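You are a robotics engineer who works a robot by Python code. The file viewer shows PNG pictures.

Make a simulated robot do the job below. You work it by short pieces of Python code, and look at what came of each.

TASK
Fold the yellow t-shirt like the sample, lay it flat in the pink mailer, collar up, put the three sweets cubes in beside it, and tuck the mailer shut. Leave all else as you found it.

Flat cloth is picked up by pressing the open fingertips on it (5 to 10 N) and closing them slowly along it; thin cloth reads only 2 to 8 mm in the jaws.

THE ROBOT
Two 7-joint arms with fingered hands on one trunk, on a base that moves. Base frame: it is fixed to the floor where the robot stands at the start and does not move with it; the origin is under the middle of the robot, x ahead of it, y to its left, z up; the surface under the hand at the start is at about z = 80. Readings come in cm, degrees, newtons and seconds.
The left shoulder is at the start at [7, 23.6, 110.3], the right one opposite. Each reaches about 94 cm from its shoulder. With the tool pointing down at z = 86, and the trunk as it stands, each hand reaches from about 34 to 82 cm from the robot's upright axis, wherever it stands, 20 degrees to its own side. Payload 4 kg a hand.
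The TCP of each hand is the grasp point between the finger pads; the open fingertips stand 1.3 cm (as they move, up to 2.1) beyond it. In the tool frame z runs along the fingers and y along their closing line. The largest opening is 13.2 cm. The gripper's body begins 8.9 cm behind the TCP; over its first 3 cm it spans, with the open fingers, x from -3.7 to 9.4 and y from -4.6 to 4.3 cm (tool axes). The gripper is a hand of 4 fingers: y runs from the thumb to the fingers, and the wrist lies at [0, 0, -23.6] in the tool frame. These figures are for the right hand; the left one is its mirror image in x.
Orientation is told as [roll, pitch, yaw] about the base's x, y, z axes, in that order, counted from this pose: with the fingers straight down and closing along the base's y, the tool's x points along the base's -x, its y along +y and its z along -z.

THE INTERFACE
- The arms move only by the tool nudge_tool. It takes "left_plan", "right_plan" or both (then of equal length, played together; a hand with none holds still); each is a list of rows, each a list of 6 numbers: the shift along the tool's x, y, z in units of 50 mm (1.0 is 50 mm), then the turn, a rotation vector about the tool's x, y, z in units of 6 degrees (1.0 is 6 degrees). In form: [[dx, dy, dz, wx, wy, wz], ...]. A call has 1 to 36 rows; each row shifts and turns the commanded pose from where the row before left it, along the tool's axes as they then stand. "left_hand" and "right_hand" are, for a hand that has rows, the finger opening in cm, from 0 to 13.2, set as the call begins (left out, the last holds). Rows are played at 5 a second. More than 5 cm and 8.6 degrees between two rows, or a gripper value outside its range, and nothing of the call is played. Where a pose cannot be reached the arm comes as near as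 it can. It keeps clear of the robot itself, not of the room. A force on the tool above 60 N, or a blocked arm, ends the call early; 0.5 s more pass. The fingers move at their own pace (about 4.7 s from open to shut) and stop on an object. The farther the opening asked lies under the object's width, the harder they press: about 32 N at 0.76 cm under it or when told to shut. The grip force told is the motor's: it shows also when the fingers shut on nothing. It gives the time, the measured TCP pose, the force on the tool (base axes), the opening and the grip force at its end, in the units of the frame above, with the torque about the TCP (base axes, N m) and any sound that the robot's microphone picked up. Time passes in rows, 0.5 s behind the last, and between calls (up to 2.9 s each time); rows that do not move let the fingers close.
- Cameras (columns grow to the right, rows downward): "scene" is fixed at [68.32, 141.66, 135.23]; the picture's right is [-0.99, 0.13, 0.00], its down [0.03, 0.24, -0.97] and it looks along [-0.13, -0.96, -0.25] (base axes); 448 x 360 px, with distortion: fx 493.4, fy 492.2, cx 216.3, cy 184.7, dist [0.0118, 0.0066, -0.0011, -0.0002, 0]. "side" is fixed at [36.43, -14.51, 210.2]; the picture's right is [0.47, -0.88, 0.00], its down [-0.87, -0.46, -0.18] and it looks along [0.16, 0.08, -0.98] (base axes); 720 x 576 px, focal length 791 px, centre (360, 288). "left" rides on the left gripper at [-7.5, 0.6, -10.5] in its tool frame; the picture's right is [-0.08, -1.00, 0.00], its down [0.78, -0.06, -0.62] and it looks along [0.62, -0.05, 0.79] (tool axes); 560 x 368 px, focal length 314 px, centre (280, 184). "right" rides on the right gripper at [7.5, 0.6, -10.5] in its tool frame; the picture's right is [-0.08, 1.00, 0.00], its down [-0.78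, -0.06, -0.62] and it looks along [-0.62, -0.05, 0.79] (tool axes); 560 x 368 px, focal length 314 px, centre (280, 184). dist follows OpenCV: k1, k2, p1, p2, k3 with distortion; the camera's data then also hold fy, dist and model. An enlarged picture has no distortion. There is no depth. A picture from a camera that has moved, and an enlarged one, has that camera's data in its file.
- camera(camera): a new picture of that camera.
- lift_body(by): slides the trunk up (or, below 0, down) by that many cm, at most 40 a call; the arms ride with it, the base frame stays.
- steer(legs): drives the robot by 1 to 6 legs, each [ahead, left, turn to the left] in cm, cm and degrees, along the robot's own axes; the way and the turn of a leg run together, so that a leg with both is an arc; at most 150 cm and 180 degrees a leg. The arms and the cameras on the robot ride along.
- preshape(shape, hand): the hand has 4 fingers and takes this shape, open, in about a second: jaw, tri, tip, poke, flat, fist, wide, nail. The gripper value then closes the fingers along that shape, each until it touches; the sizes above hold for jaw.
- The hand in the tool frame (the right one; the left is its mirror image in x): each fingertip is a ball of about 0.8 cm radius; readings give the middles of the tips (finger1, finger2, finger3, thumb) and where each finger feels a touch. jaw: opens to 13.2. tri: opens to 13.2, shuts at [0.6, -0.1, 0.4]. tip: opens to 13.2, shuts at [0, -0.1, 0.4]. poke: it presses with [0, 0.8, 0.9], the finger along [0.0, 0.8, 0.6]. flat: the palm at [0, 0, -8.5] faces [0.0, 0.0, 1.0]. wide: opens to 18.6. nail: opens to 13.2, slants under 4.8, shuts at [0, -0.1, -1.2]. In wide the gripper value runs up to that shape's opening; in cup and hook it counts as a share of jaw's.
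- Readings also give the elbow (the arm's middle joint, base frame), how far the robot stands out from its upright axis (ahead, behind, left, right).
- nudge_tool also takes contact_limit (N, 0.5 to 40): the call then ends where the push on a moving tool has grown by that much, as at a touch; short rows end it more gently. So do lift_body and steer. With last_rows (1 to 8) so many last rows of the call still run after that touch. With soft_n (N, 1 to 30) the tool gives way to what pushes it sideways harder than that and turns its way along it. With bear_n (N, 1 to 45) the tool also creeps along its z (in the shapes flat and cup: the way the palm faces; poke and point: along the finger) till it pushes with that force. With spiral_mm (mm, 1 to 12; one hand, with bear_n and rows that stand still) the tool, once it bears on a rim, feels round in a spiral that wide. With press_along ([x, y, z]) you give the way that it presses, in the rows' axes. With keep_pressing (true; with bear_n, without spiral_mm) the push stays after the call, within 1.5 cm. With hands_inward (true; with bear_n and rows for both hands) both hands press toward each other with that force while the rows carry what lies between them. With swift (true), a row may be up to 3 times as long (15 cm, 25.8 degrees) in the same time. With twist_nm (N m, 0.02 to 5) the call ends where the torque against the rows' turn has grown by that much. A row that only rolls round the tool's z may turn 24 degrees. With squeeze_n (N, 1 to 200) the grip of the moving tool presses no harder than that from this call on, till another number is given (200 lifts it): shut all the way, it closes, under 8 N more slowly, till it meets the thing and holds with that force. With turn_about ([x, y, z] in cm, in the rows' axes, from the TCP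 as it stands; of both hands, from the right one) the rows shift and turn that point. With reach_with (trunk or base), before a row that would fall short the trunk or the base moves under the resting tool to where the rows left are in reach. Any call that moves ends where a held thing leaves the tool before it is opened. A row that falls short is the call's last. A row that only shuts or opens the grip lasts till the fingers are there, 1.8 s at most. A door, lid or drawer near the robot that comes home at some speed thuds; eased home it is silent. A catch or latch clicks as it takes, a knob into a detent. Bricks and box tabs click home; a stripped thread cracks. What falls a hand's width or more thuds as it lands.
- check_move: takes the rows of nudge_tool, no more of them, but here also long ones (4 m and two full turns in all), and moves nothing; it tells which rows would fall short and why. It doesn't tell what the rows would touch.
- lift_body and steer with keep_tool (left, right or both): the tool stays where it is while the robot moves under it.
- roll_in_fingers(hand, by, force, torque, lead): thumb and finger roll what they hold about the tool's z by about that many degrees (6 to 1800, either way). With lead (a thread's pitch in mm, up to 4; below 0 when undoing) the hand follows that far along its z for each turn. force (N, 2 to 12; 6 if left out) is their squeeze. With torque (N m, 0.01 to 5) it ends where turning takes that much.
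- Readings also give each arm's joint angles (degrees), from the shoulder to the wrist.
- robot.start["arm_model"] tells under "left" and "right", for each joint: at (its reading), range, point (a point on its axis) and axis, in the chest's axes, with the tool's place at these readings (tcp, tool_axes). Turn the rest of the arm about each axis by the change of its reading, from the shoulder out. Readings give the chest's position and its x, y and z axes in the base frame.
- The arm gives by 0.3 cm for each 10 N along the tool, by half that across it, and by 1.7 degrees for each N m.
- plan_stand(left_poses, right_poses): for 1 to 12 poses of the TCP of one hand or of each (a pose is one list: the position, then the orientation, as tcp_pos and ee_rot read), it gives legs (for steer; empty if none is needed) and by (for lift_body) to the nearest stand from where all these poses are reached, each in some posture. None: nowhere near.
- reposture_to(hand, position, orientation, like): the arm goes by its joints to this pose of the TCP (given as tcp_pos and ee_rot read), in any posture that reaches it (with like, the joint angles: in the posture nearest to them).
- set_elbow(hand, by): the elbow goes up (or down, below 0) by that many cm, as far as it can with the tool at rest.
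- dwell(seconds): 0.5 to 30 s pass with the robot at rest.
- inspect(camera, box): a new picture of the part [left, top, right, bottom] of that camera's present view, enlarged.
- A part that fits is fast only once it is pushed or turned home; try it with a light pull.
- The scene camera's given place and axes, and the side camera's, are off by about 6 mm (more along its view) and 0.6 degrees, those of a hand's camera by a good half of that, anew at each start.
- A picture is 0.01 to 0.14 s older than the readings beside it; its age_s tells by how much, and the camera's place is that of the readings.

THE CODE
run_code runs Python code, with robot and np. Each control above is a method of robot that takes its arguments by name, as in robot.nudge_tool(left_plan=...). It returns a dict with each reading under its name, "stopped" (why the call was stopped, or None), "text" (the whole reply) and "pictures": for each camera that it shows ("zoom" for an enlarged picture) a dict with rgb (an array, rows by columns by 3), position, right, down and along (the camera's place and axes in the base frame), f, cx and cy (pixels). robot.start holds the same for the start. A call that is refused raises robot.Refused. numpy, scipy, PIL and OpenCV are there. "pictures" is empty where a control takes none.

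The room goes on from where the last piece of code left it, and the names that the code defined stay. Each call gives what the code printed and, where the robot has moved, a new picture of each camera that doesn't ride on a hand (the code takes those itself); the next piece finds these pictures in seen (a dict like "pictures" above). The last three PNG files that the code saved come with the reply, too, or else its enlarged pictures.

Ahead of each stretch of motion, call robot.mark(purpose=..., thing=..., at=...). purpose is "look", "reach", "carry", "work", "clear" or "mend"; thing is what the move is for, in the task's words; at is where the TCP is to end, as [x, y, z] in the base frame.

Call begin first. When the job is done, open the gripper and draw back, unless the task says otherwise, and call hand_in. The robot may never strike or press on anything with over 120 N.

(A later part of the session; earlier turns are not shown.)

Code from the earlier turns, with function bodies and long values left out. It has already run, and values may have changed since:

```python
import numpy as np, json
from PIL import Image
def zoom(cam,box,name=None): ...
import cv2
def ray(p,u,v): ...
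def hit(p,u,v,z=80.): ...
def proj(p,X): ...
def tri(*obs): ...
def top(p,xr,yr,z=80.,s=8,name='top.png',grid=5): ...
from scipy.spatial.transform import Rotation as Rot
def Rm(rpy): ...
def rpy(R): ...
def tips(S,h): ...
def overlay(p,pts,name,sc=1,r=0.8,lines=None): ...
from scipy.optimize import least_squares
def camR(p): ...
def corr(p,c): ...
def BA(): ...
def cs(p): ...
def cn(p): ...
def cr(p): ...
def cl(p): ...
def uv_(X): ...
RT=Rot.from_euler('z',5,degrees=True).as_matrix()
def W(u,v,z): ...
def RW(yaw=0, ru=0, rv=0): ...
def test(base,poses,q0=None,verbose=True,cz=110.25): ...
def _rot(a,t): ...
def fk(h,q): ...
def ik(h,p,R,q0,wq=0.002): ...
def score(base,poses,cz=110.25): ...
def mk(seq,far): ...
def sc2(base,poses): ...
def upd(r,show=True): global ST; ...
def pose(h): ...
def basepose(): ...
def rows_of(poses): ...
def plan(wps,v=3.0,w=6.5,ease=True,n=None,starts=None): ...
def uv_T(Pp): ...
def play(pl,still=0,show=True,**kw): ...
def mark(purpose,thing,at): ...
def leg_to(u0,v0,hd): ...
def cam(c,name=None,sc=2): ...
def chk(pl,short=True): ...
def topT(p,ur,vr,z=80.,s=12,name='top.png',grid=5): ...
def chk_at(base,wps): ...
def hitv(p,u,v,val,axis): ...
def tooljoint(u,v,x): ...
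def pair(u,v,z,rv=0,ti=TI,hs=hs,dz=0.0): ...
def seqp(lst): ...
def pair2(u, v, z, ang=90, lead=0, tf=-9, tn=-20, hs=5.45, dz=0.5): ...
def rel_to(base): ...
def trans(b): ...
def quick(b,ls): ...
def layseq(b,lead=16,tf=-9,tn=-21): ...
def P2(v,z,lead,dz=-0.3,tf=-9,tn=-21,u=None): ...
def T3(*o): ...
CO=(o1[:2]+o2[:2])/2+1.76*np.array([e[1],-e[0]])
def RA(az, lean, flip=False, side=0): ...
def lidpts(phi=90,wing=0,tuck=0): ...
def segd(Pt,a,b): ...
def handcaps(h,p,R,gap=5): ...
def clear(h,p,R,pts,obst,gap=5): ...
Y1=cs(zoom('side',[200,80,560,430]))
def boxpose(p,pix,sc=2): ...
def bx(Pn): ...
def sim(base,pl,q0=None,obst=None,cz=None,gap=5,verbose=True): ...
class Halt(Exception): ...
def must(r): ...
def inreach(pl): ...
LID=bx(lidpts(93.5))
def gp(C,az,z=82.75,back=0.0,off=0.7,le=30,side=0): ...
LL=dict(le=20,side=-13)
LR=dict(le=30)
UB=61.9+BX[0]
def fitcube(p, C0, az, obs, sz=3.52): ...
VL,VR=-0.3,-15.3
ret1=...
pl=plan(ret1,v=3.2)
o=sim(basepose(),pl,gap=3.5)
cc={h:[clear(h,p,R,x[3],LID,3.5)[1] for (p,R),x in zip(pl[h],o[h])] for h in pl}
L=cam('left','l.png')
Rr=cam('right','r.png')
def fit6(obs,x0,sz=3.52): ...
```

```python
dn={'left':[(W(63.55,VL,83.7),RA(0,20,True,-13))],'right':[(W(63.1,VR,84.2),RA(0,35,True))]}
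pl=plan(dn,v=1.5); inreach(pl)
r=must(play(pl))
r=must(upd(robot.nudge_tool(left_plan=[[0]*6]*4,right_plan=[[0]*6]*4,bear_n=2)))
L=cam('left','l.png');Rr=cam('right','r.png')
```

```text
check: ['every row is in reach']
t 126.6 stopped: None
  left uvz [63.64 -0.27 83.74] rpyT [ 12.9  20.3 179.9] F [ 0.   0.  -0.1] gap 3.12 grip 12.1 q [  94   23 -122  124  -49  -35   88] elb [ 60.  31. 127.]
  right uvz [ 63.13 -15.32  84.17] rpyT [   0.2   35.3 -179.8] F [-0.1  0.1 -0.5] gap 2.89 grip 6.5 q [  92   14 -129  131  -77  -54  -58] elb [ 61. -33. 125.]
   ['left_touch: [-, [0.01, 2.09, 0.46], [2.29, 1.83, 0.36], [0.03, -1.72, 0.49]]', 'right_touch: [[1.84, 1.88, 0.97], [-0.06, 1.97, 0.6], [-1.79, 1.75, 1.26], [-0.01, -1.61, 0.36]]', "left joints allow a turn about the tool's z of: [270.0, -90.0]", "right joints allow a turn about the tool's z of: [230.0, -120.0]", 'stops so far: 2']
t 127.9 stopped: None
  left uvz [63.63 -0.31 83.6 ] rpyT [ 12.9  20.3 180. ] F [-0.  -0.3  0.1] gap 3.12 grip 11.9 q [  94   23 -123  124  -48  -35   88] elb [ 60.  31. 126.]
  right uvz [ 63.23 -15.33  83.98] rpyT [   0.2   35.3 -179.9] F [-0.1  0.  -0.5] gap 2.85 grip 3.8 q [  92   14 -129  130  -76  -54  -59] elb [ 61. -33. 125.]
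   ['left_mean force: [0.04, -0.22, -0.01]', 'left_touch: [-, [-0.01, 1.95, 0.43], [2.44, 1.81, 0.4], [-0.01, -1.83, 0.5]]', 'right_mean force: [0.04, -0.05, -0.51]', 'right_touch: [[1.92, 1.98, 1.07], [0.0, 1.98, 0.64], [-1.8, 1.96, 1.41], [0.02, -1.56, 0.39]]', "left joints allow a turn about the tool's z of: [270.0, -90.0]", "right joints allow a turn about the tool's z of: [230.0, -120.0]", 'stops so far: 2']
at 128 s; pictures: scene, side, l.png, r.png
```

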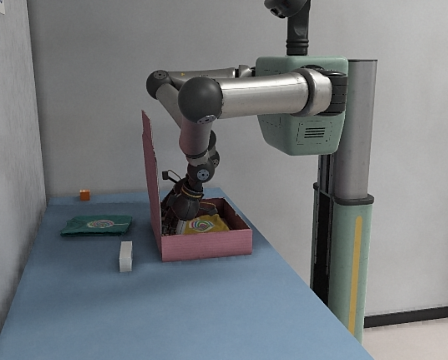

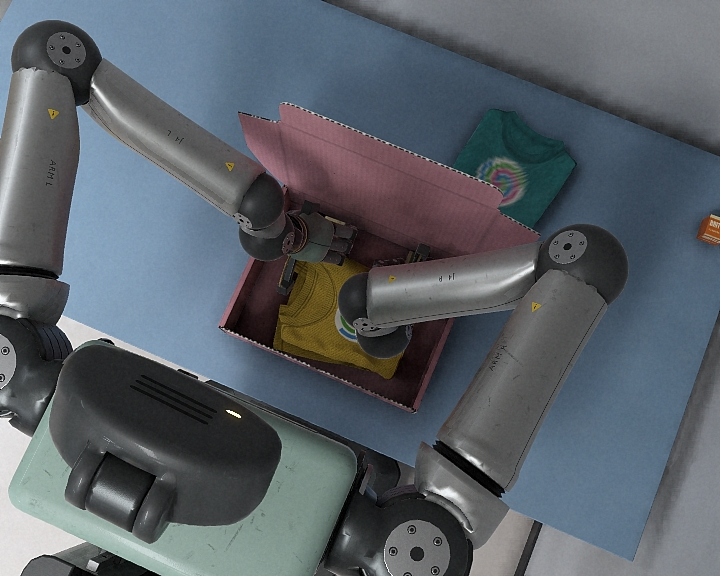

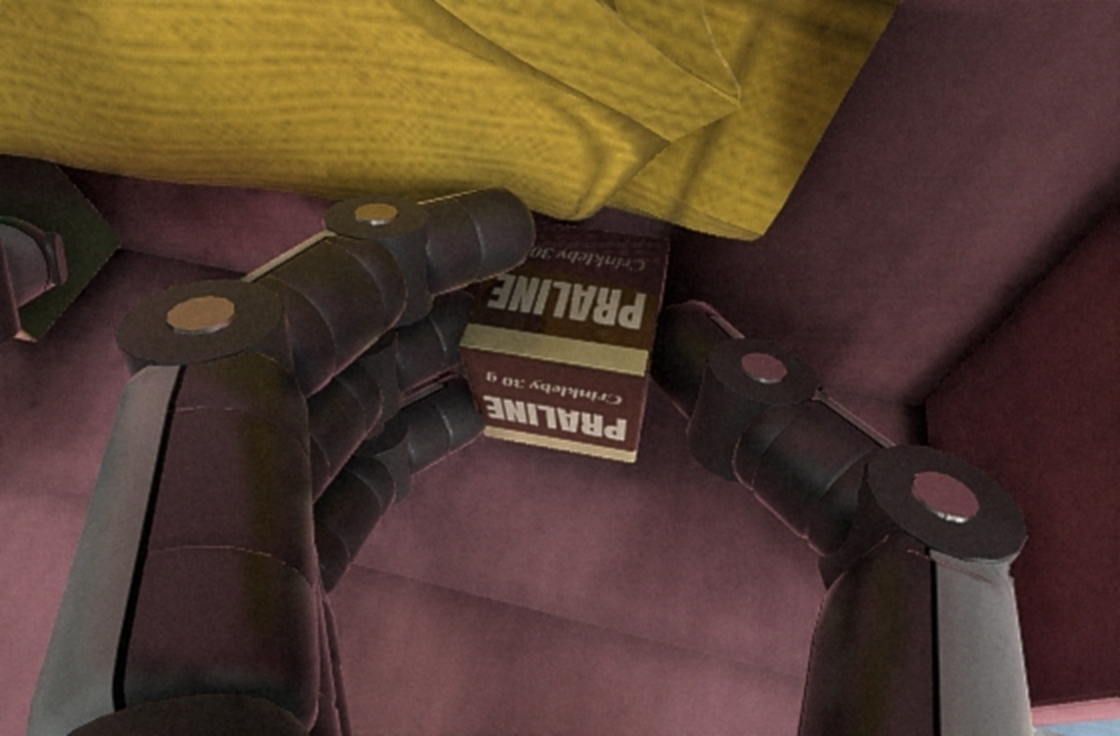

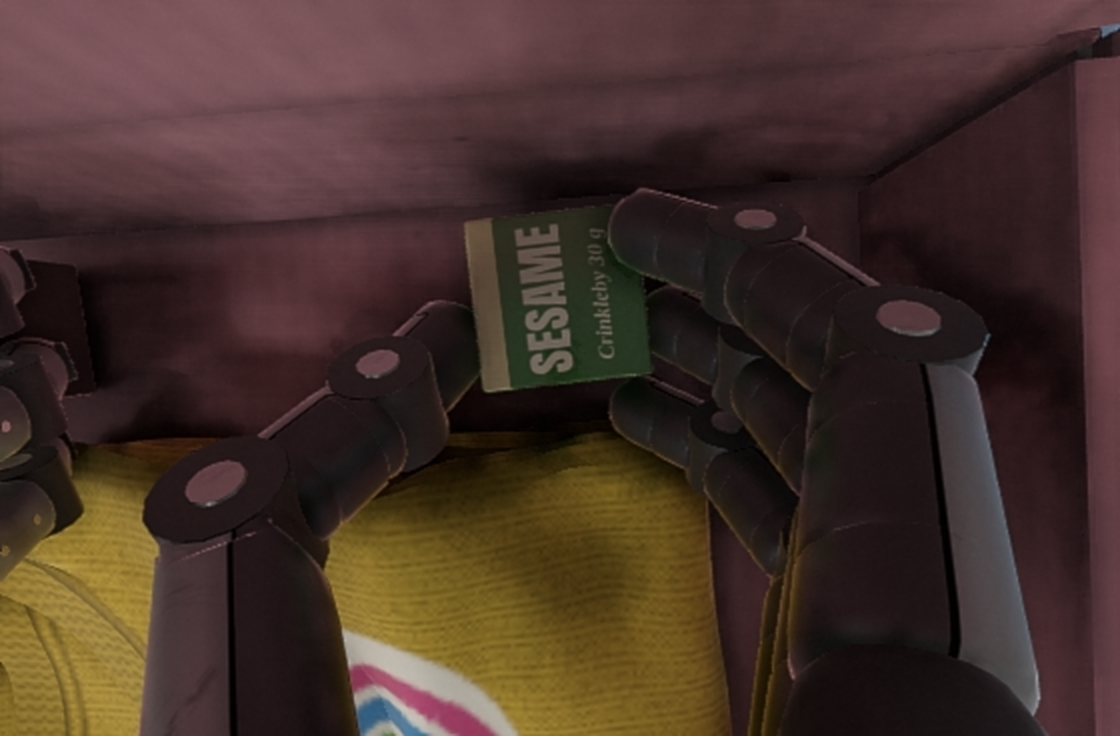

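```python
pl={h:[(pose(h)[0]+[0,0,-d],pose(h)[1]) for d in(0,.25,.5,.75)] for h in('left','right')}
r=play(pl,contact_limit=2)
```

```text
t 129.0 stopped: stopped in row 3 (left hand): the force on the tool changed by as much as was asked; the commanded pose now lies on the row's line, as far along as the tool got
  left uvz [63.65 -0.27 83.37] rpyT [ 12.9  20.3 180. ] F [0.2 0.3 0.2] gap 3.12 grip 11.8 q [  93   23 -123  124  -48  -35   88] elb [ 60.  31. 126.]
  right uvz [ 63.37 -15.31  83.69] rpyT [   0.2   35.3 -179.9] F [-0.2  0.  -0.4] gap 2.65 grip 3.6 q [  92   14 -129  130  -76  -55  -60] elb [ 61. -34. 125.]
   ['left_touch: [-, [0.02, 2.02, 0.29], [2.27, 1.94, 0.4], [-0.01, -1.75, 0.46]]', 'right_touch: [[1.81, 2.07, 1.12], [-0.02, 1.99, 0.6], [-1.79, 1.76, 1.36], [-0.04, -1.49, 0.43]]', "left joints allow a turn about the tool's z of: [270.0, -90.0]", "right joints allow a turn about the tool's z of: [230.0, -120.0]", 'stops so far: 2', "stopped in row 3 (left hand): the force on the tool changed by as much as was asked; the commanded pose now lies on the row's line, as far along as the tool got"]
at 129 s; pictures: scene, side
```

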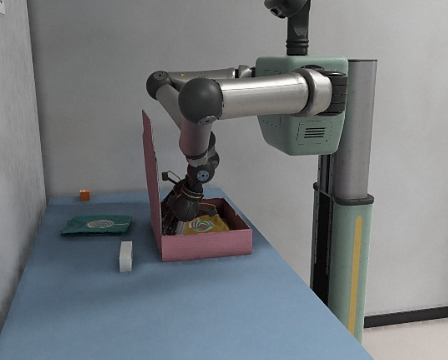

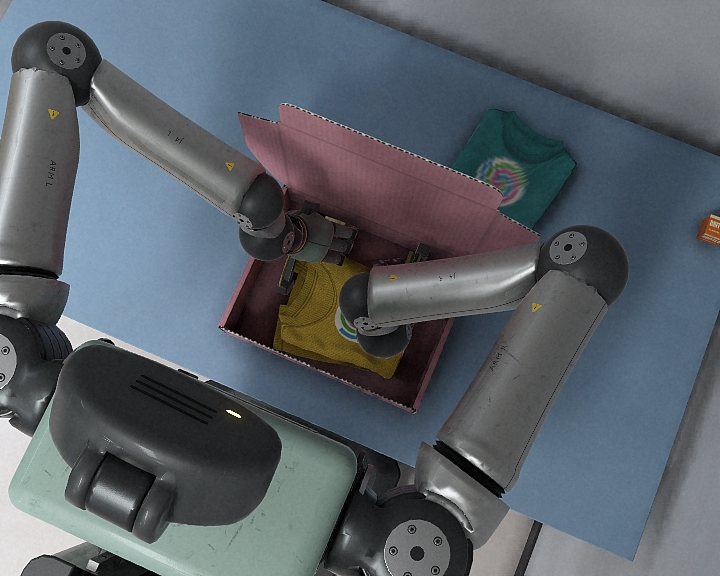

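```python
mark('clear','sweets cubes',W(61,-18,91.5))
r=must(upd(robot.nudge_tool(left_plan=[[0]*6]*3,right_plan=[[0]*6]*3,left_hand=5.0,right_hand=5.4),False))
w={'left':[(W(63,0,88.5),RA(0,19,True,-13)),(W(61.5,1.5,93),RA(-5,15,True,-13)),(W(60,6,97),RA(-20,8,True,-10))],
   'right':[(W(62.6,-15.5,87.8),RA(0,28,True)),(W(60.7,-18,91.5),RA(0,17,True)),(W(59.7,-30,92.3),RA(0,11,True))]}
pl=plan(w,v=3.0); inreach(pl); o=sim(basepose(),pl,gap=5.4)
go2={'right':[(W(66,-39.5,92.5),RA(0,10,True)),(W(78,-53,91.5),RA(2,20,True)),gp(CO,2,back=6.5,le=26)]}
pl2=plan(go2,starts={'right':pl['right'][-1]}); o2=sim(basepose(),pl2,q0={'right':o['right'][-1][0]},gap=5.4)
print([x[3][3].round(0).tolist() for x in o2['right']])
r=must(play(pl))
L=cam('left','l.png');Rr=cam('right','r.png')
```

```text
check: ['every row is in reach']
left maxerr 0.0 arm clr 6.3 hand clr 1.1 min elbow v 31 end q [ 113.   38. -114.  132.  -59.    3.   72.] elb [ 54.  39. 136.]
right maxerr 0.0 arm clr 7.6 hand clr 1.4 min elbow v -55 end q [ 111.   59. -123.  138.  -69.  -13. -106.] elb [ 46. -55. 132.]
right maxerr 0.0 arm clr 7.9 hand clr 1.3 min elbow v -59 end q [  98.   59. -127.   65.  -38.   12. -168.] elb [ 46. -55. 127.]
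[[46.0, -55.0, 132.0], [45.0, -56.0, 132.0], [44.0, -57.0, 131.0], [42.0, -58.0, 131.0], [41.0, -58.0, 131.0], [41.0, -58.0, 131.0], [40.0, -59.0, 130.0], [40.0, -59.0, 130.0], [40.0, -59.0, 130.0], [40.0, -59.0, 130.0], [40.0, -59.0, 130.0], [41.0, -59.0, 129.0], [42.0, -58.0, 129.0], [43.0, -58.0, 129.0], [45.0, -57.0, 128.0], [46.0, -56.0, 128.0], [46.0, -55.0, 127.0]]
t 134.0 stopped: None
  left uvz [60.    5.88 96.96] rpyT [ 10.2   7.7 160.1] F [-0.2  0.2  0. ] gap 4.99 grip 0.0 q [ 114   39 -114  134  -59    3   73] elb [ 54.  39. 136.]
  right uvz [ 59.68 -30.09  92.3 ] rpyT [  -0.2   11.1 -179.7] F [ 0.6 -0.4  0.2] gap 5.34 grip 0.0 q [ 111   60 -122  139  -70  -14 -105] elb [ 46. -56. 132.]
   ["left joints allow a turn about the tool's z of: [250.0, -100.0]", "right joints allow a turn about the tool's z of: [270.0, -60.0]", 'stops so far: 2']
at 134 s; pictures: scene, side, l.png, r.png
```

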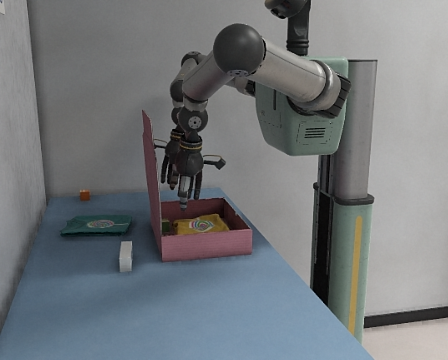

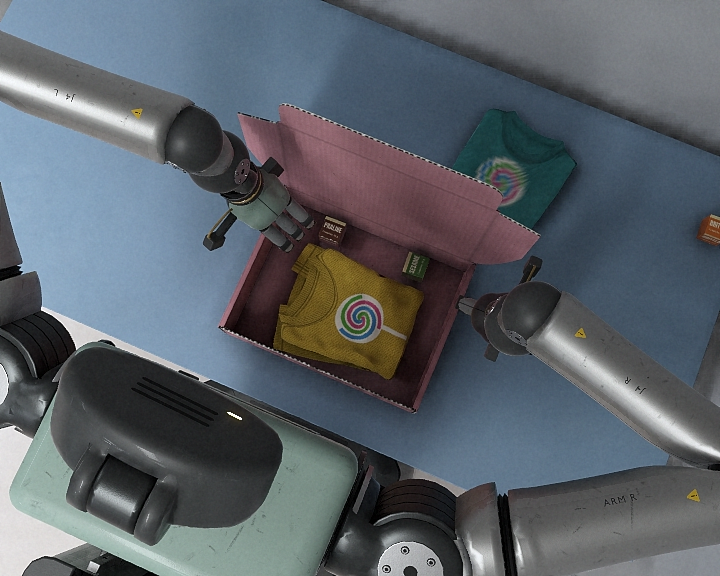

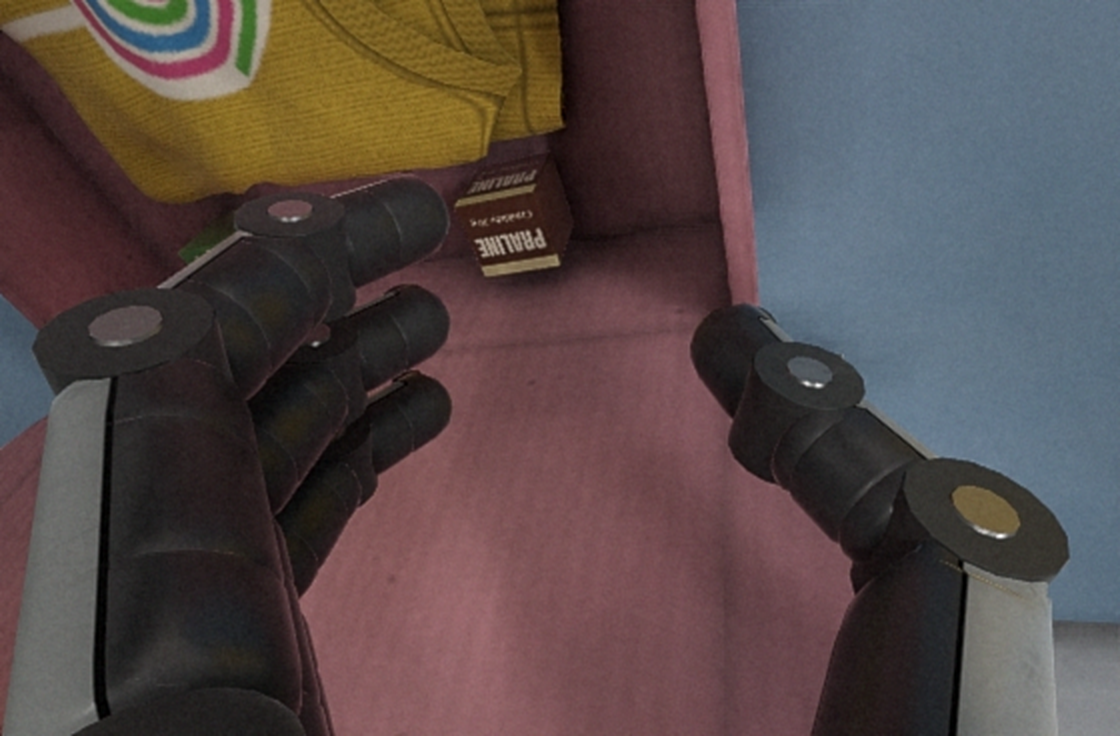

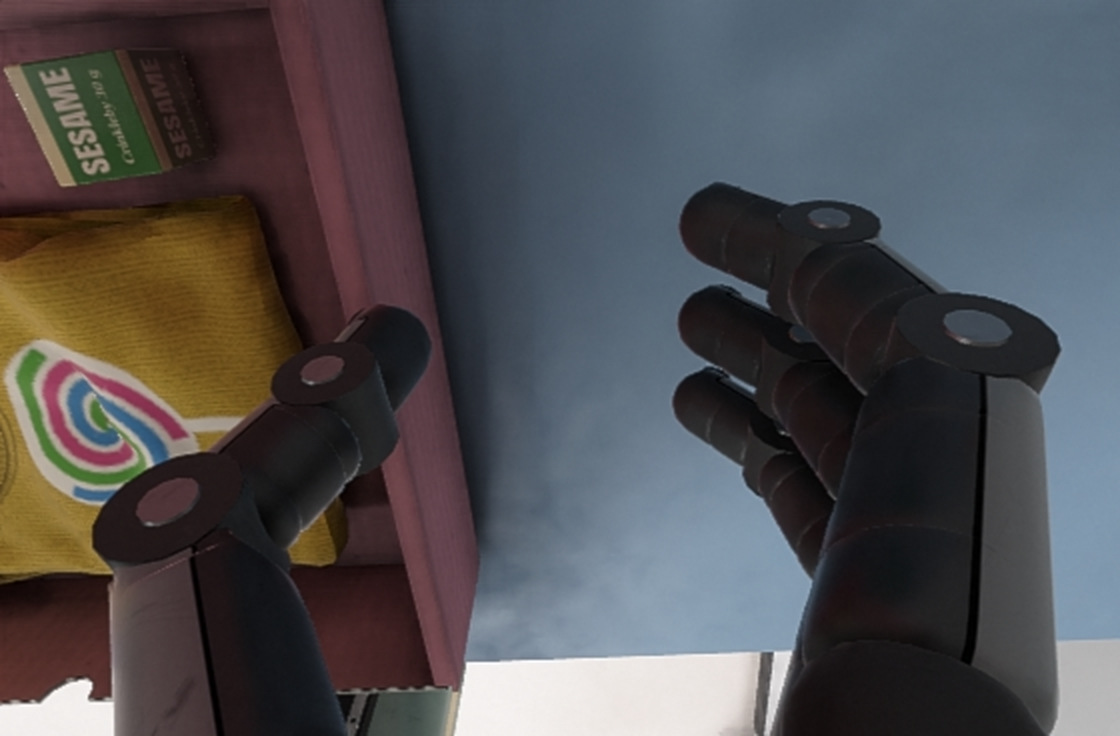

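```python
for side,le in[(-10,30),(-16,30),(-16,25)]:
    go2={'right':[(W(65,-39,92),RA(-3,7,True,side*.6)),(W(78,-44,91),RA(-2,15,True,side)),gp(CO,2,back=6.5,le=le,side=side),gp(CO,2,le=le,side=side)]}
    pl2=plan(go2,v=3.0); chk(pl2); o2=sim(basepose(),pl2,gap=5.4)
    print([int(round(x[3][3][1])) for x in o2['right']])
```

```text
check: ['every row is in reach']
right maxerr 0.0 arm clr 4.6 hand clr 1.5 min elbow v -57 end q [  90.   52. -129.   62.  -28.   -1. -161.] elb [ 50. -53. 124.]
[-56, -56, -56, -57, -56, -56, -55, -54, -54, -53, -54, -55, -56, -56, -57, -56, -55, -54, -53]
check: ['every row is in reach']
right maxerr 0.0 arm clr 2.6 hand clr 1.5 min elbow v -56 end q [  91.   50. -131.   64.  -30.   -8. -157.] elb [ 51. -52. 125.]
[-56, -56, -56, -56, -55, -55, -54, -53, -52, -51, -52, -53, -54, -55, -56, -55, -54, -53, -52]
check: ['every row is in reach']
right maxerr 0.0 arm clr 2.6 hand clr 1.5 min elbow v -56 end q [  91.   47. -131.   59.  -36.   -3. -157.] elb [ 52. -51. 125.]
[-56, -56, -56, -56, -55, -55, -54, -53, -52, -51, -52, -52, -53, -54, -54, -54, -52, -51, -51]
at 134 s; pictures: scene, side
```

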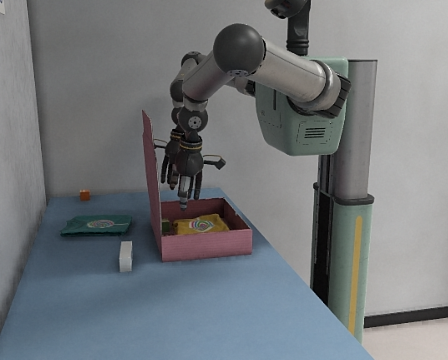

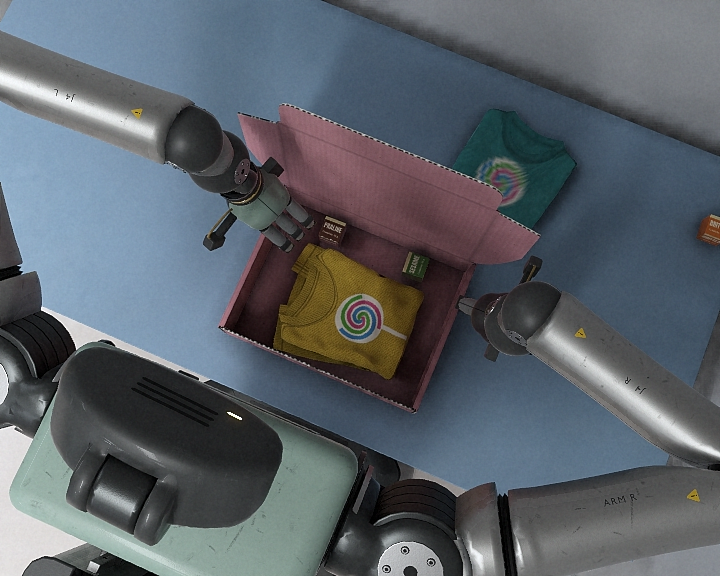

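```python
LO=dict(le=25,side=-12)
mark('reach','sweets cubes',W(*CO,82.4))
go2={'right':[(W(65,-39,92),RA(-3,7,True,-7)),(W(78,-44.5,91),RA(-2,15,True,-12)),gp(CO,2,82.4,back=6.5,**LO)]}
pl=plan(go2,v=3.2); inreach(pl); o=sim(basepose(),pl,gap=5.4)
r=must(play(pl,right_hand=5.4))
Rr=cam('right','r.png')
```

```text
check: ['every row is in reach']
right maxerr 0.0 arm clr 4.2 hand clr 1.5 min elbow v -56 end q [ 101.   56. -130.   72.  -42.   -4. -159.] elb [ 48. -54. 128.]
t 138.1 stopped: None
  left uvz [60.04  5.81 96.98] rpyT [ 10.1   7.8 160.1] F [-0.5  0.3 -0.1] gap 4.99 grip 0.0 q [ 114   39 -114  134  -59    2   73] elb [ 54.  39. 136.]
  right uvz [ 86.55 -58.26  88.26] rpyT [  12.2   24.9 -178.2] F [-0.1  0.1  0.1] gap 5.34 grip 0.0 q [  99   58 -124   75  -45   -8 -161] elb [ 47. -56. 128.]
   ["right joints allow a turn about the tool's z of: [360.0, -20.0]", 'stops so far: 2']
at 138 s; pictures: scene, side, r.png
```

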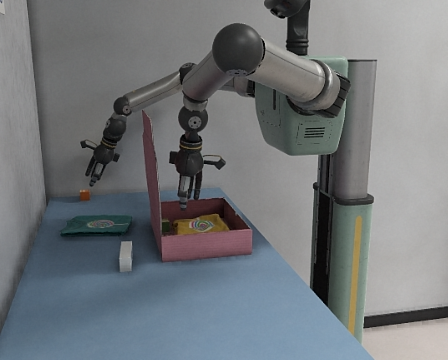

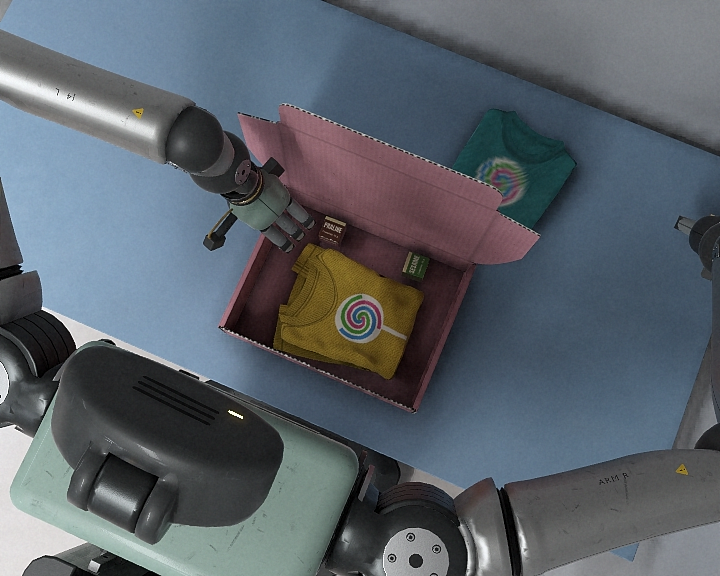

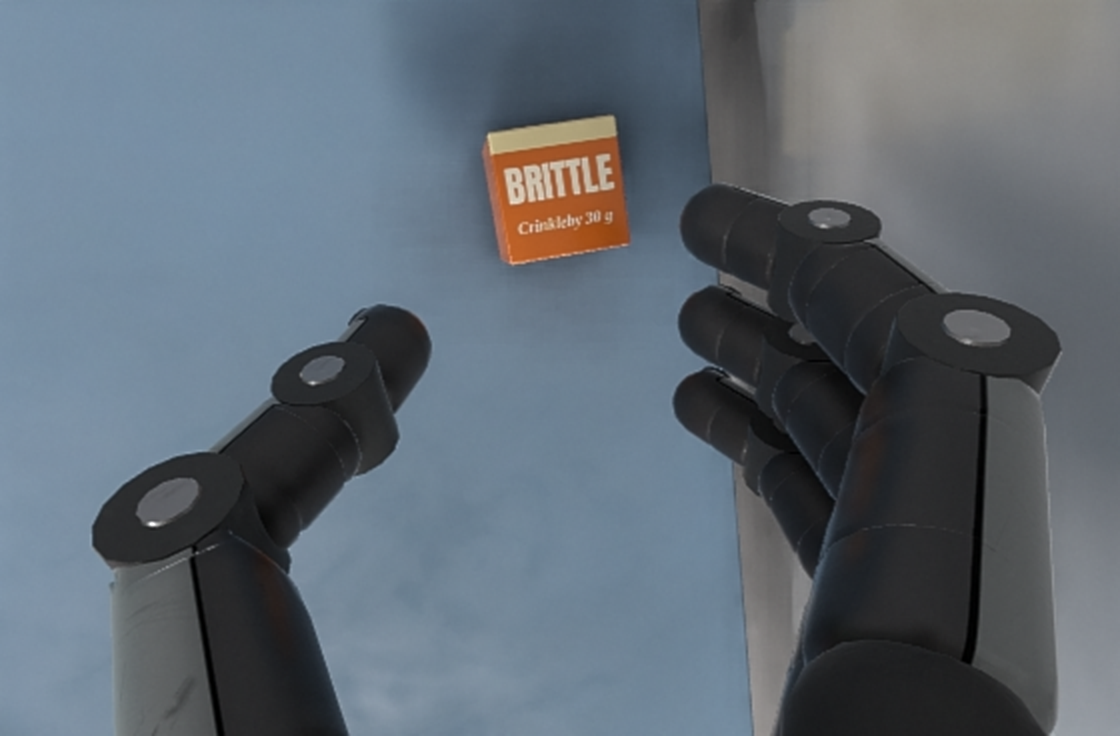

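```python
xO=fitcube(Rr,CO,2,[((1,1,1),(488,133)),((1,-1,1),(615,115)),((-1,-1,1),(630,245)),((-1,1,1),(512,265))])
g=gp(xO[:2],xO[3]+3,82.4+max(0,xO[2]-80),**LO)
pl=plan({'right':[g]},v=1.8); inreach(pl); o=sim(basepose(),pl,gap=5.4)
r=must(play(pl))
r=must(upd(robot.nudge_tool(right_plan=[[0]*6]*5,right_hand=2.7,squeeze_n=12)))
Rr=cam('right','r.png')
```

```text
[ 89.79 -59.6   79.99   1.48] 0.69
check: ['every row is in reach']
right maxerr 0.0 arm clr 19.3 hand clr 23.6 min elbow v -55 end q [  88.   50. -125.   57.  -35.    1. -165.] elb [ 51. -52. 124.]
t 139.9 stopped: None
  left uvz [60.04  5.81 96.98] rpyT [ 10.1   7.8 160.1] F [-0.4  0.3 -0.1] gap 4.99 grip 0.1 q [ 114   39 -114  134  -59    2   73] elb [ 54.  39. 136.]
  right uvz [ 89.06 -59.65  82.37] rpyT [  11.9   24.9 -175.4] F [-0.1  0.2 -0.2] gap 5.34 grip 0.0 q [  89   52 -125   61  -36   -1 -165] elb [ 50. -53. 124.]
   ["right joints allow a turn about the tool's z of: [360.0, -20.0]", 'stops so far: 2']
t 142.0 stopped: None
  left uvz [60.04  5.81 96.98] rpyT [ 10.1   7.8 160.1] F [-0.4  0.2 -0.2] gap 4.99 grip 0.2 q [ 114   39 -114  134  -59    2   73] elb [ 54.  39. 136.]
  right uvz [ 89.07 -59.66  82.39] rpyT [  11.9   25.  -175.4] F [-0.1  0.  -0.2] gap 3.16 grip 11.5 q [  89   52 -125   61  -36   -1 -165] elb [ 50. -53. 124.]
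   ['left_mean force: [-0.39, 0.18, -0.07]', 'right_mean force: [0.0, -0.02, -0.03]', 'right_touch: [[2.18, 1.91, 0.48], [0.01, 2.13, 0.41], -, [-0.07, -1.59, 0.32]]', "right joints allow a turn about the tool's z of: [360.0, -20.0]", 'stops so far: 2']
at 142 s; pictures: scene, side, r.png
```

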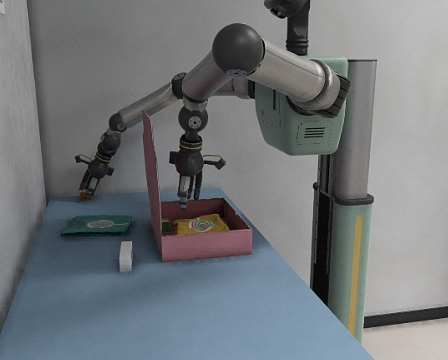

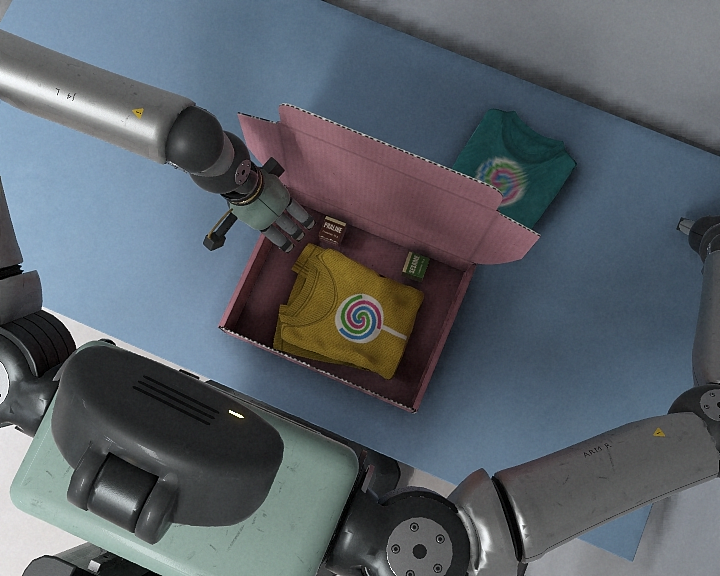

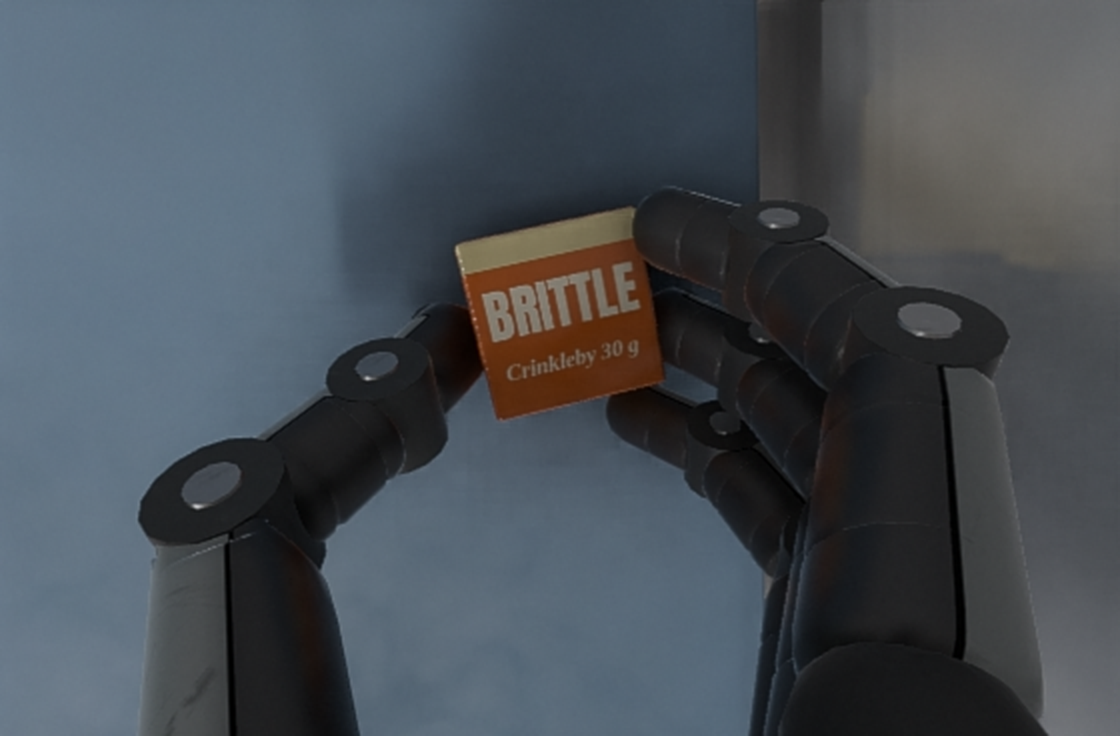

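```python
VM=-7.8
mark('carry','sweets cubes',W(63.4,VM,82.8))
w={'right':[(W(87,-58,88),RA(4,24,True,-12)),(W(78,-44.5,91),RA(0,15,True,-12)),(W(65,-39,92),RA(0,7,True,-7)),(W(59.7,-30,92.3),RA(0,11,True,-3)),(W(60.5,-15,91.5),RA(2,16,True,-7)),gp((63.9,VM),3,87,**LO)]}
p0,R0_=pose('left')
lw=[(W(60,9,98),RA(-28,6,True,-10)),(W(60,13,100),RA(-42,4,True,-10)),(W(60,15,101.5),RA(-55,2,True,-10)),(W(60,16.5,102.5),RA(-65,0,True,-8)),(W(60,18,103.5),RW(100,-12)),(W(60,18.5,104),RW(92,-14))]
w['left']=lw
pl=plan(w,v=3.2); inreach(pl); o=sim(basepose(),pl,gap=4)
cc={h:[clear(h,p,R,x[3],LID,3.5 if h=='right' else 5)[1] for (p,R),x in zip(pl[h],o[h])] for h in pl};print(cc)
if min(min(c) for c in cc.values())<0.6 or min(x[3][3][1] for x in o['right'])<-58: raise Halt('tight')
r=must(play(pl,left_hand=3.5))
Rr=cam('right','r.png')
```

```text
check: ['every row is in reach']
right maxerr 0.0 arm clr 4.4 hand clr 0.9 min elbow v -57 end q [  97.   -1. -118.  117.  -83.  -24.  -60.] elb [ 61. -24. 129.]
left maxerr 0.0 arm clr 6.5 hand clr 3.0 min elbow v 39 end q [ 130.   60. -121.  132.  -67.   22.  -16.] elb [ 43.  49. 137.]
{'right': [26.2, 25.9, 25.0, 23.6, 21.4, 18.4, 15.0, 11.8, 9.0, 7.0, 5.7, 5.0, 4.7, 4.5, 4.6, 2.4, 1.5, 1.5, 1.7, 1.7, 1.7, 1.8, 1.7, 1.4, 1.1, 0.9], 'left': [3.5, 3.4, 3.2, 3.0, 3.0, 3.0, 3.2, 3.4, 3.5, 3.7, 3.9, 3.9, 4.0, 4.1, 4.3, 4.5, 4.6, 4.6, 4.8, 5.0, 5.2, 5.3, 5.4, 5.3, 5.3, 5.3]}
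t 148.2 stopped: None
  left uvz [ 59.89  18.68 104.03] rpyT [ 0.5 14.  92.1] F [-0.  -0.4 -0.2] gap 3.59 grip 0.1 q [ 130   62 -120  133  -69   22  -16] elb [ 42.  49. 137.]
  right uvz [63.33 -7.87 86.81] rpyT [  12.2   24.9 -176.8] F [ 0.2 -0.1 -0.1] gap 3.08 grip 12.2 q [ 106   -8 -127  118  -71  -18  -56] elb [ 60. -20. 134.]
   ['right_touch: [[2.3, 1.91, 0.55], [-0.05, 2.01, 0.4], -, [-0.01, -1.72, 0.55]]', "left joints allow a turn about the tool's z of: [150.0, -180.0]", "right joints allow a turn about the tool's z of: [230.0, -120.0]", 'stops so far: 2']
at 148 s; pictures: scene, side, r.png
```

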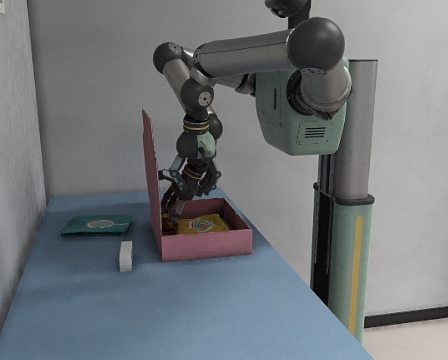

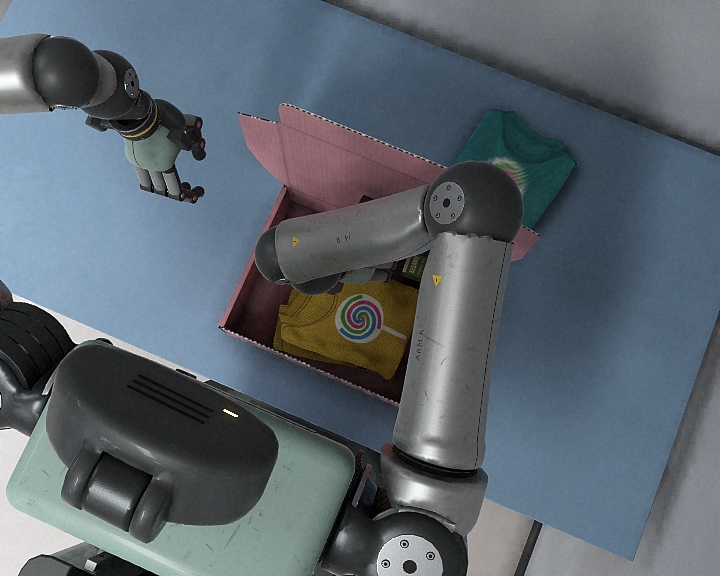

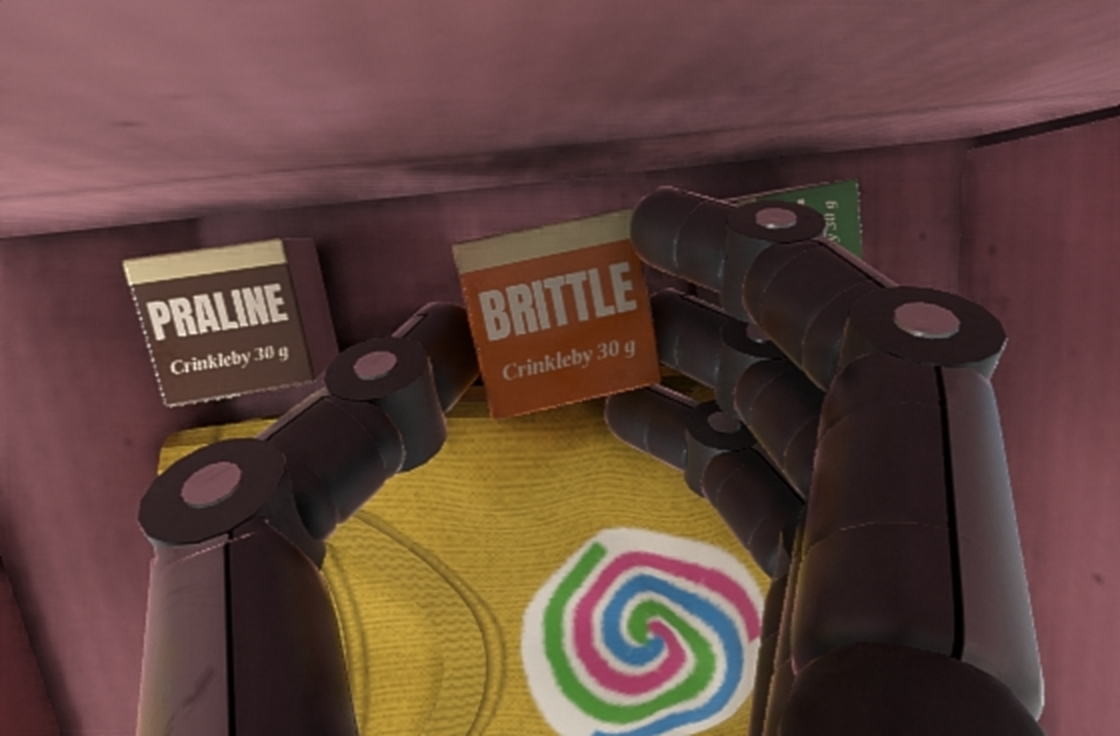

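```python
VM=-8.2
pl=plan({'right':[gp((64.05,VM),3,83.2,**LO)]},v=1.5); inreach(pl); o=sim(basepose(),pl,gap=3.5)
r=must(play(pl,show=False))
pl={'right':[(pose('right')[0]+[0,0,-d],pose('right')[1]) for d in(0,.25,.5,.75)]}
r=play(pl,contact_limit=2)
if 'leant' in r['text'] or 'blocked' in (r['stopped'] or ''): raise Halt('x')
mark('clear','sweets cubes',W(59,-14,95))
r=must(upd(robot.nudge_tool(right_plan=[[0]*6]*3,right_hand=4.5),False))
pl=plan({'right':[(W(62.8,VM,87.5),RA(2,24,True,-10)),(W(60,-13,94),RA(-12,15,True,-3))]},v=2.5); inreach(pl); o=sim(basepose(),pl,gap=4.5)
r=must(play(pl))
Rr=cam('right','r.png')
```

```text
check: ['every row is in reach']
right maxerr 0.0 arm clr 7.6 hand clr 0.5 min elbow v -20 end q [ 101.   -9. -131.  114.  -68.  -22.  -59.] elb [ 60. -19. 131.]
t 150.7 stopped: stopped in row 3 (right hand): the force on the tool changed by as much as was asked; the commanded pose now lies on the row's line, as far along as the tool got
  left uvz [ 59.89  18.68 104.03] rpyT [ 0.5 14.  92. ] F [ 0.2 -0.1 -0.3] gap 3.59 grip 0.0 q [ 130   62 -120  133  -69   22  -16] elb [ 42.  49. 137.]
  right uvz [63.29 -8.21 82.88] rpyT [  12.2   24.9 -176.9] F [-0.2 -0.1  0.3] gap 3.04 grip 12.0 q [ 101  -10 -131  114  -69  -22  -57] elb [ 61. -19. 131.]
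   ['right_touch: [[2.28, 1.9, 0.51], [0.01, 2.12, 0.45], -, [0.05, -1.61, 0.47]]', "right joints allow a turn about the tool's z of: [230.0, -120.0]", 'stops so far: 2', "stopped in row 3 (right hand): the force on the tool changed by as much as was asked; the commanded pose now lies on the row's line, as far along as the tool got"]
check: ['every row is in reach']
right maxerr 0.0 arm clr 7.3 hand clr 0.6 min elbow v -33 end q [ 116.   14. -120.  132.  -67.   -7.  -55.] elb [ 58. -33. 140.]
t 153.9 stopped: None
  left uvz [ 59.87  18.65 104.04] rpyT [ 0.5 14.  92. ] F [-0.1 -0.3 -0.2] gap 3.59 grip 0.1 q [ 130   62 -120  133  -69   22  -16] elb [ 42.  49. 137.]
  right uvz [ 59.91 -13.02  93.94] rpyT [  2.6  15.  167.9] F [ 0.1 -0.1 -0.2] gap 4.56 grip 0.1 q [ 115   14 -119  133  -69   -7  -53] elb [ 59. -33. 139.]
   ["right joints allow a turn about the tool's z of: [220.0, -120.0]", 'stops so far: 2']
at 154 s; pictures: scene, side, r.png
```

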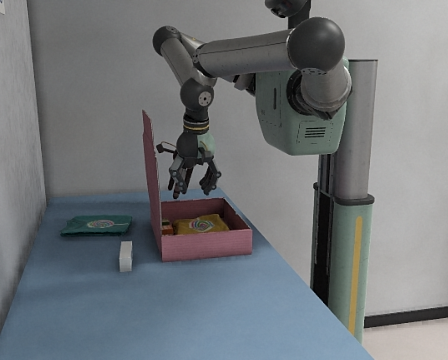

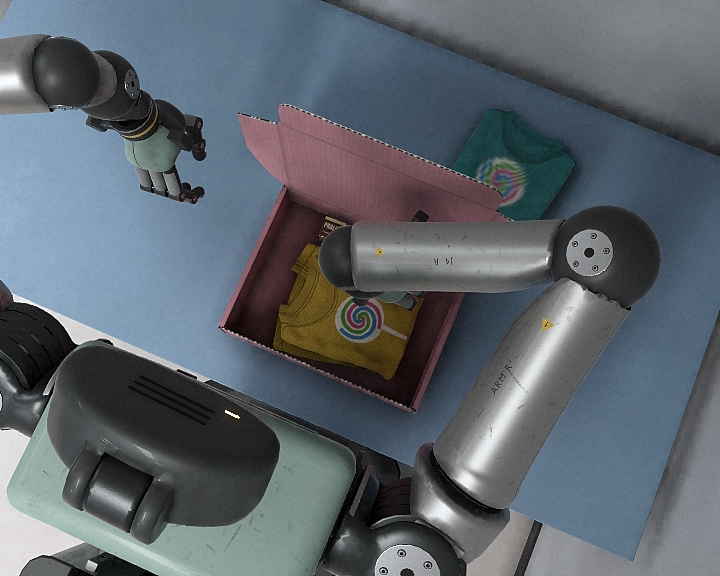

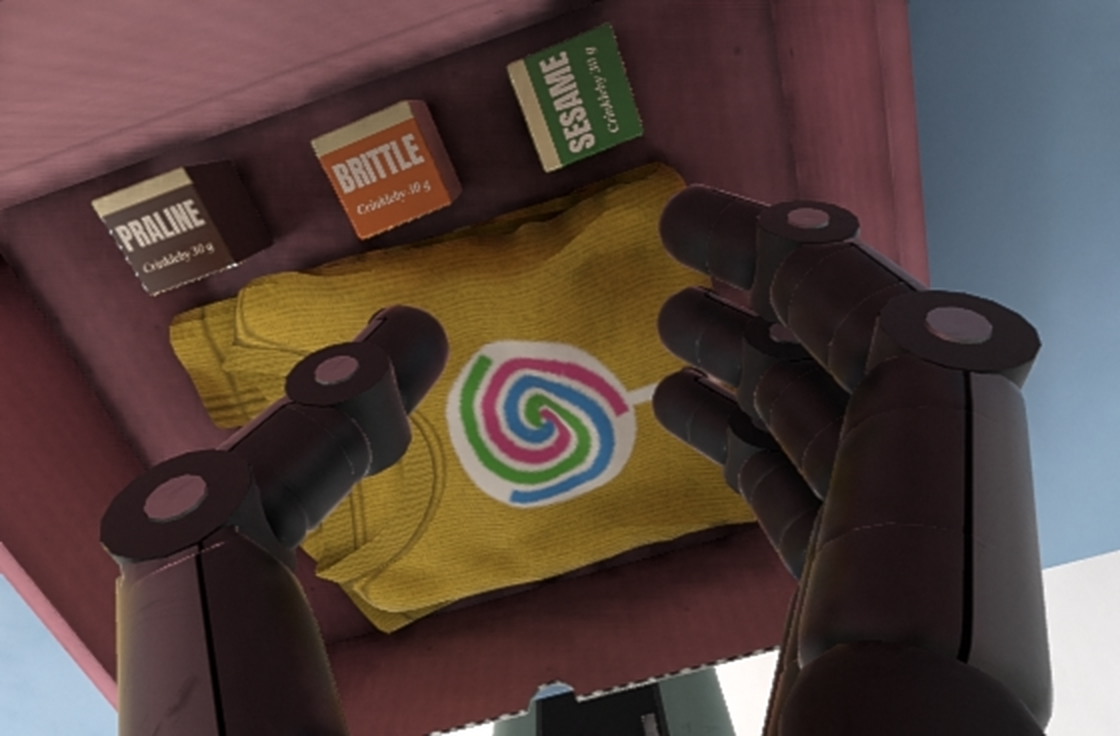

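```python
ZR=cr(zoom('right',[70,70,400,330]))
L=cam('left','l.png')
ZH=cr(zoom('right',[130,260,260,345],'h.png'))
def warp(p,z,ur=(41,63),vr=(-22,6),s_=14):
    us=np.arange(ur[1],ur[0],-1/s_);vs=np.arange(vr[1],vr[0],-1/s_);Vv,Uu=np.meshgrid(vs,us)
    X=np.stack([Uu,Vv,np.full_like(Uu,z)],-1)@RT.T;uv=proj(p,X).astype(np.float32)
    return cv2.remap(np.ascontiguousarray(p['rgb']),uv[...,0],uv[...,1],cv2.INTER_LINEAR)
Image.fromarray(np.hstack([warp(ZR,83.),warp(Y1,83.),warp(L,83.)])).save('w.png')
```

```text
at 154 s; pictures: l.png, h.png, w.png
```

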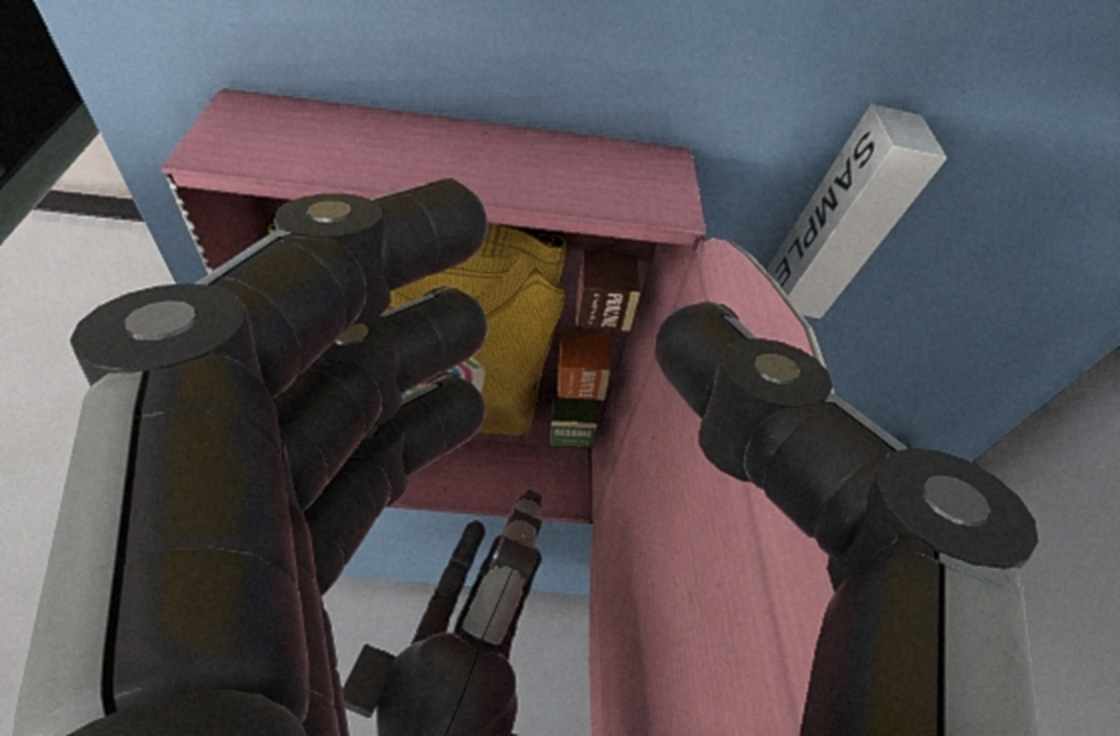

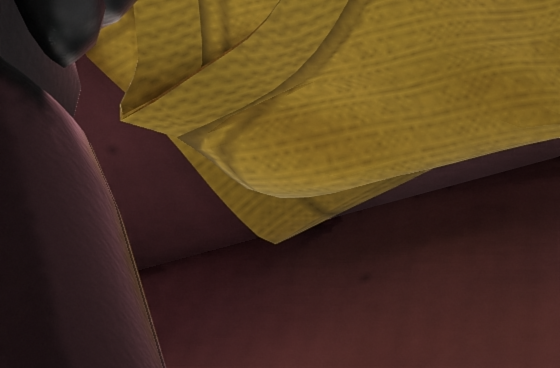

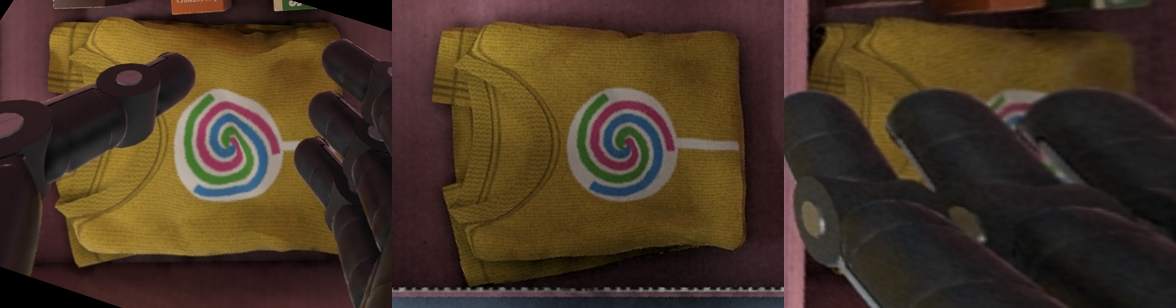

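```python
mark('reach','pink mailer',W(68.4,12.3,107))
r=must(upd(robot.steer(legs=[leg_to(6,-3,0)])));print(basepose())
A1=cs(zoom('side',[225,90,345,200],'a.png'))
A2=cs(zoom('side',[440,170,560,280],'b.png'))
A3=cn(zoom('scene',[115,100,205,172])); Image.fromarray(A3['rgb']).resize((1120,900),Image.LANCZOS).save('c.png')
```

```text
t 155.8 stopped: None
  left uvz [ 45.87  19.07 104.04] rpyT [ 0.4 14.  92.3] F [-0.3 -0.1  0.1] gap 3.59 grip 0.1 q [ 130   62 -120  133  -69   22  -16] elb [ 28.  50. 137.]
  right uvz [ 46.04 -12.6   93.93] rpyT [  2.8  15.1 168. ] F [ 0.4 -0.4 -0.4] gap 4.56 grip 0.0 q [ 115   13 -119  133  -69   -7  -53] elb [ 45. -32. 139.]
   ['stops so far: 2']
(np.float64(6.1), np.float64(-3.3), 0.1)
at 156 s; pictures: scene, side, a.png, b.png, c.png
```

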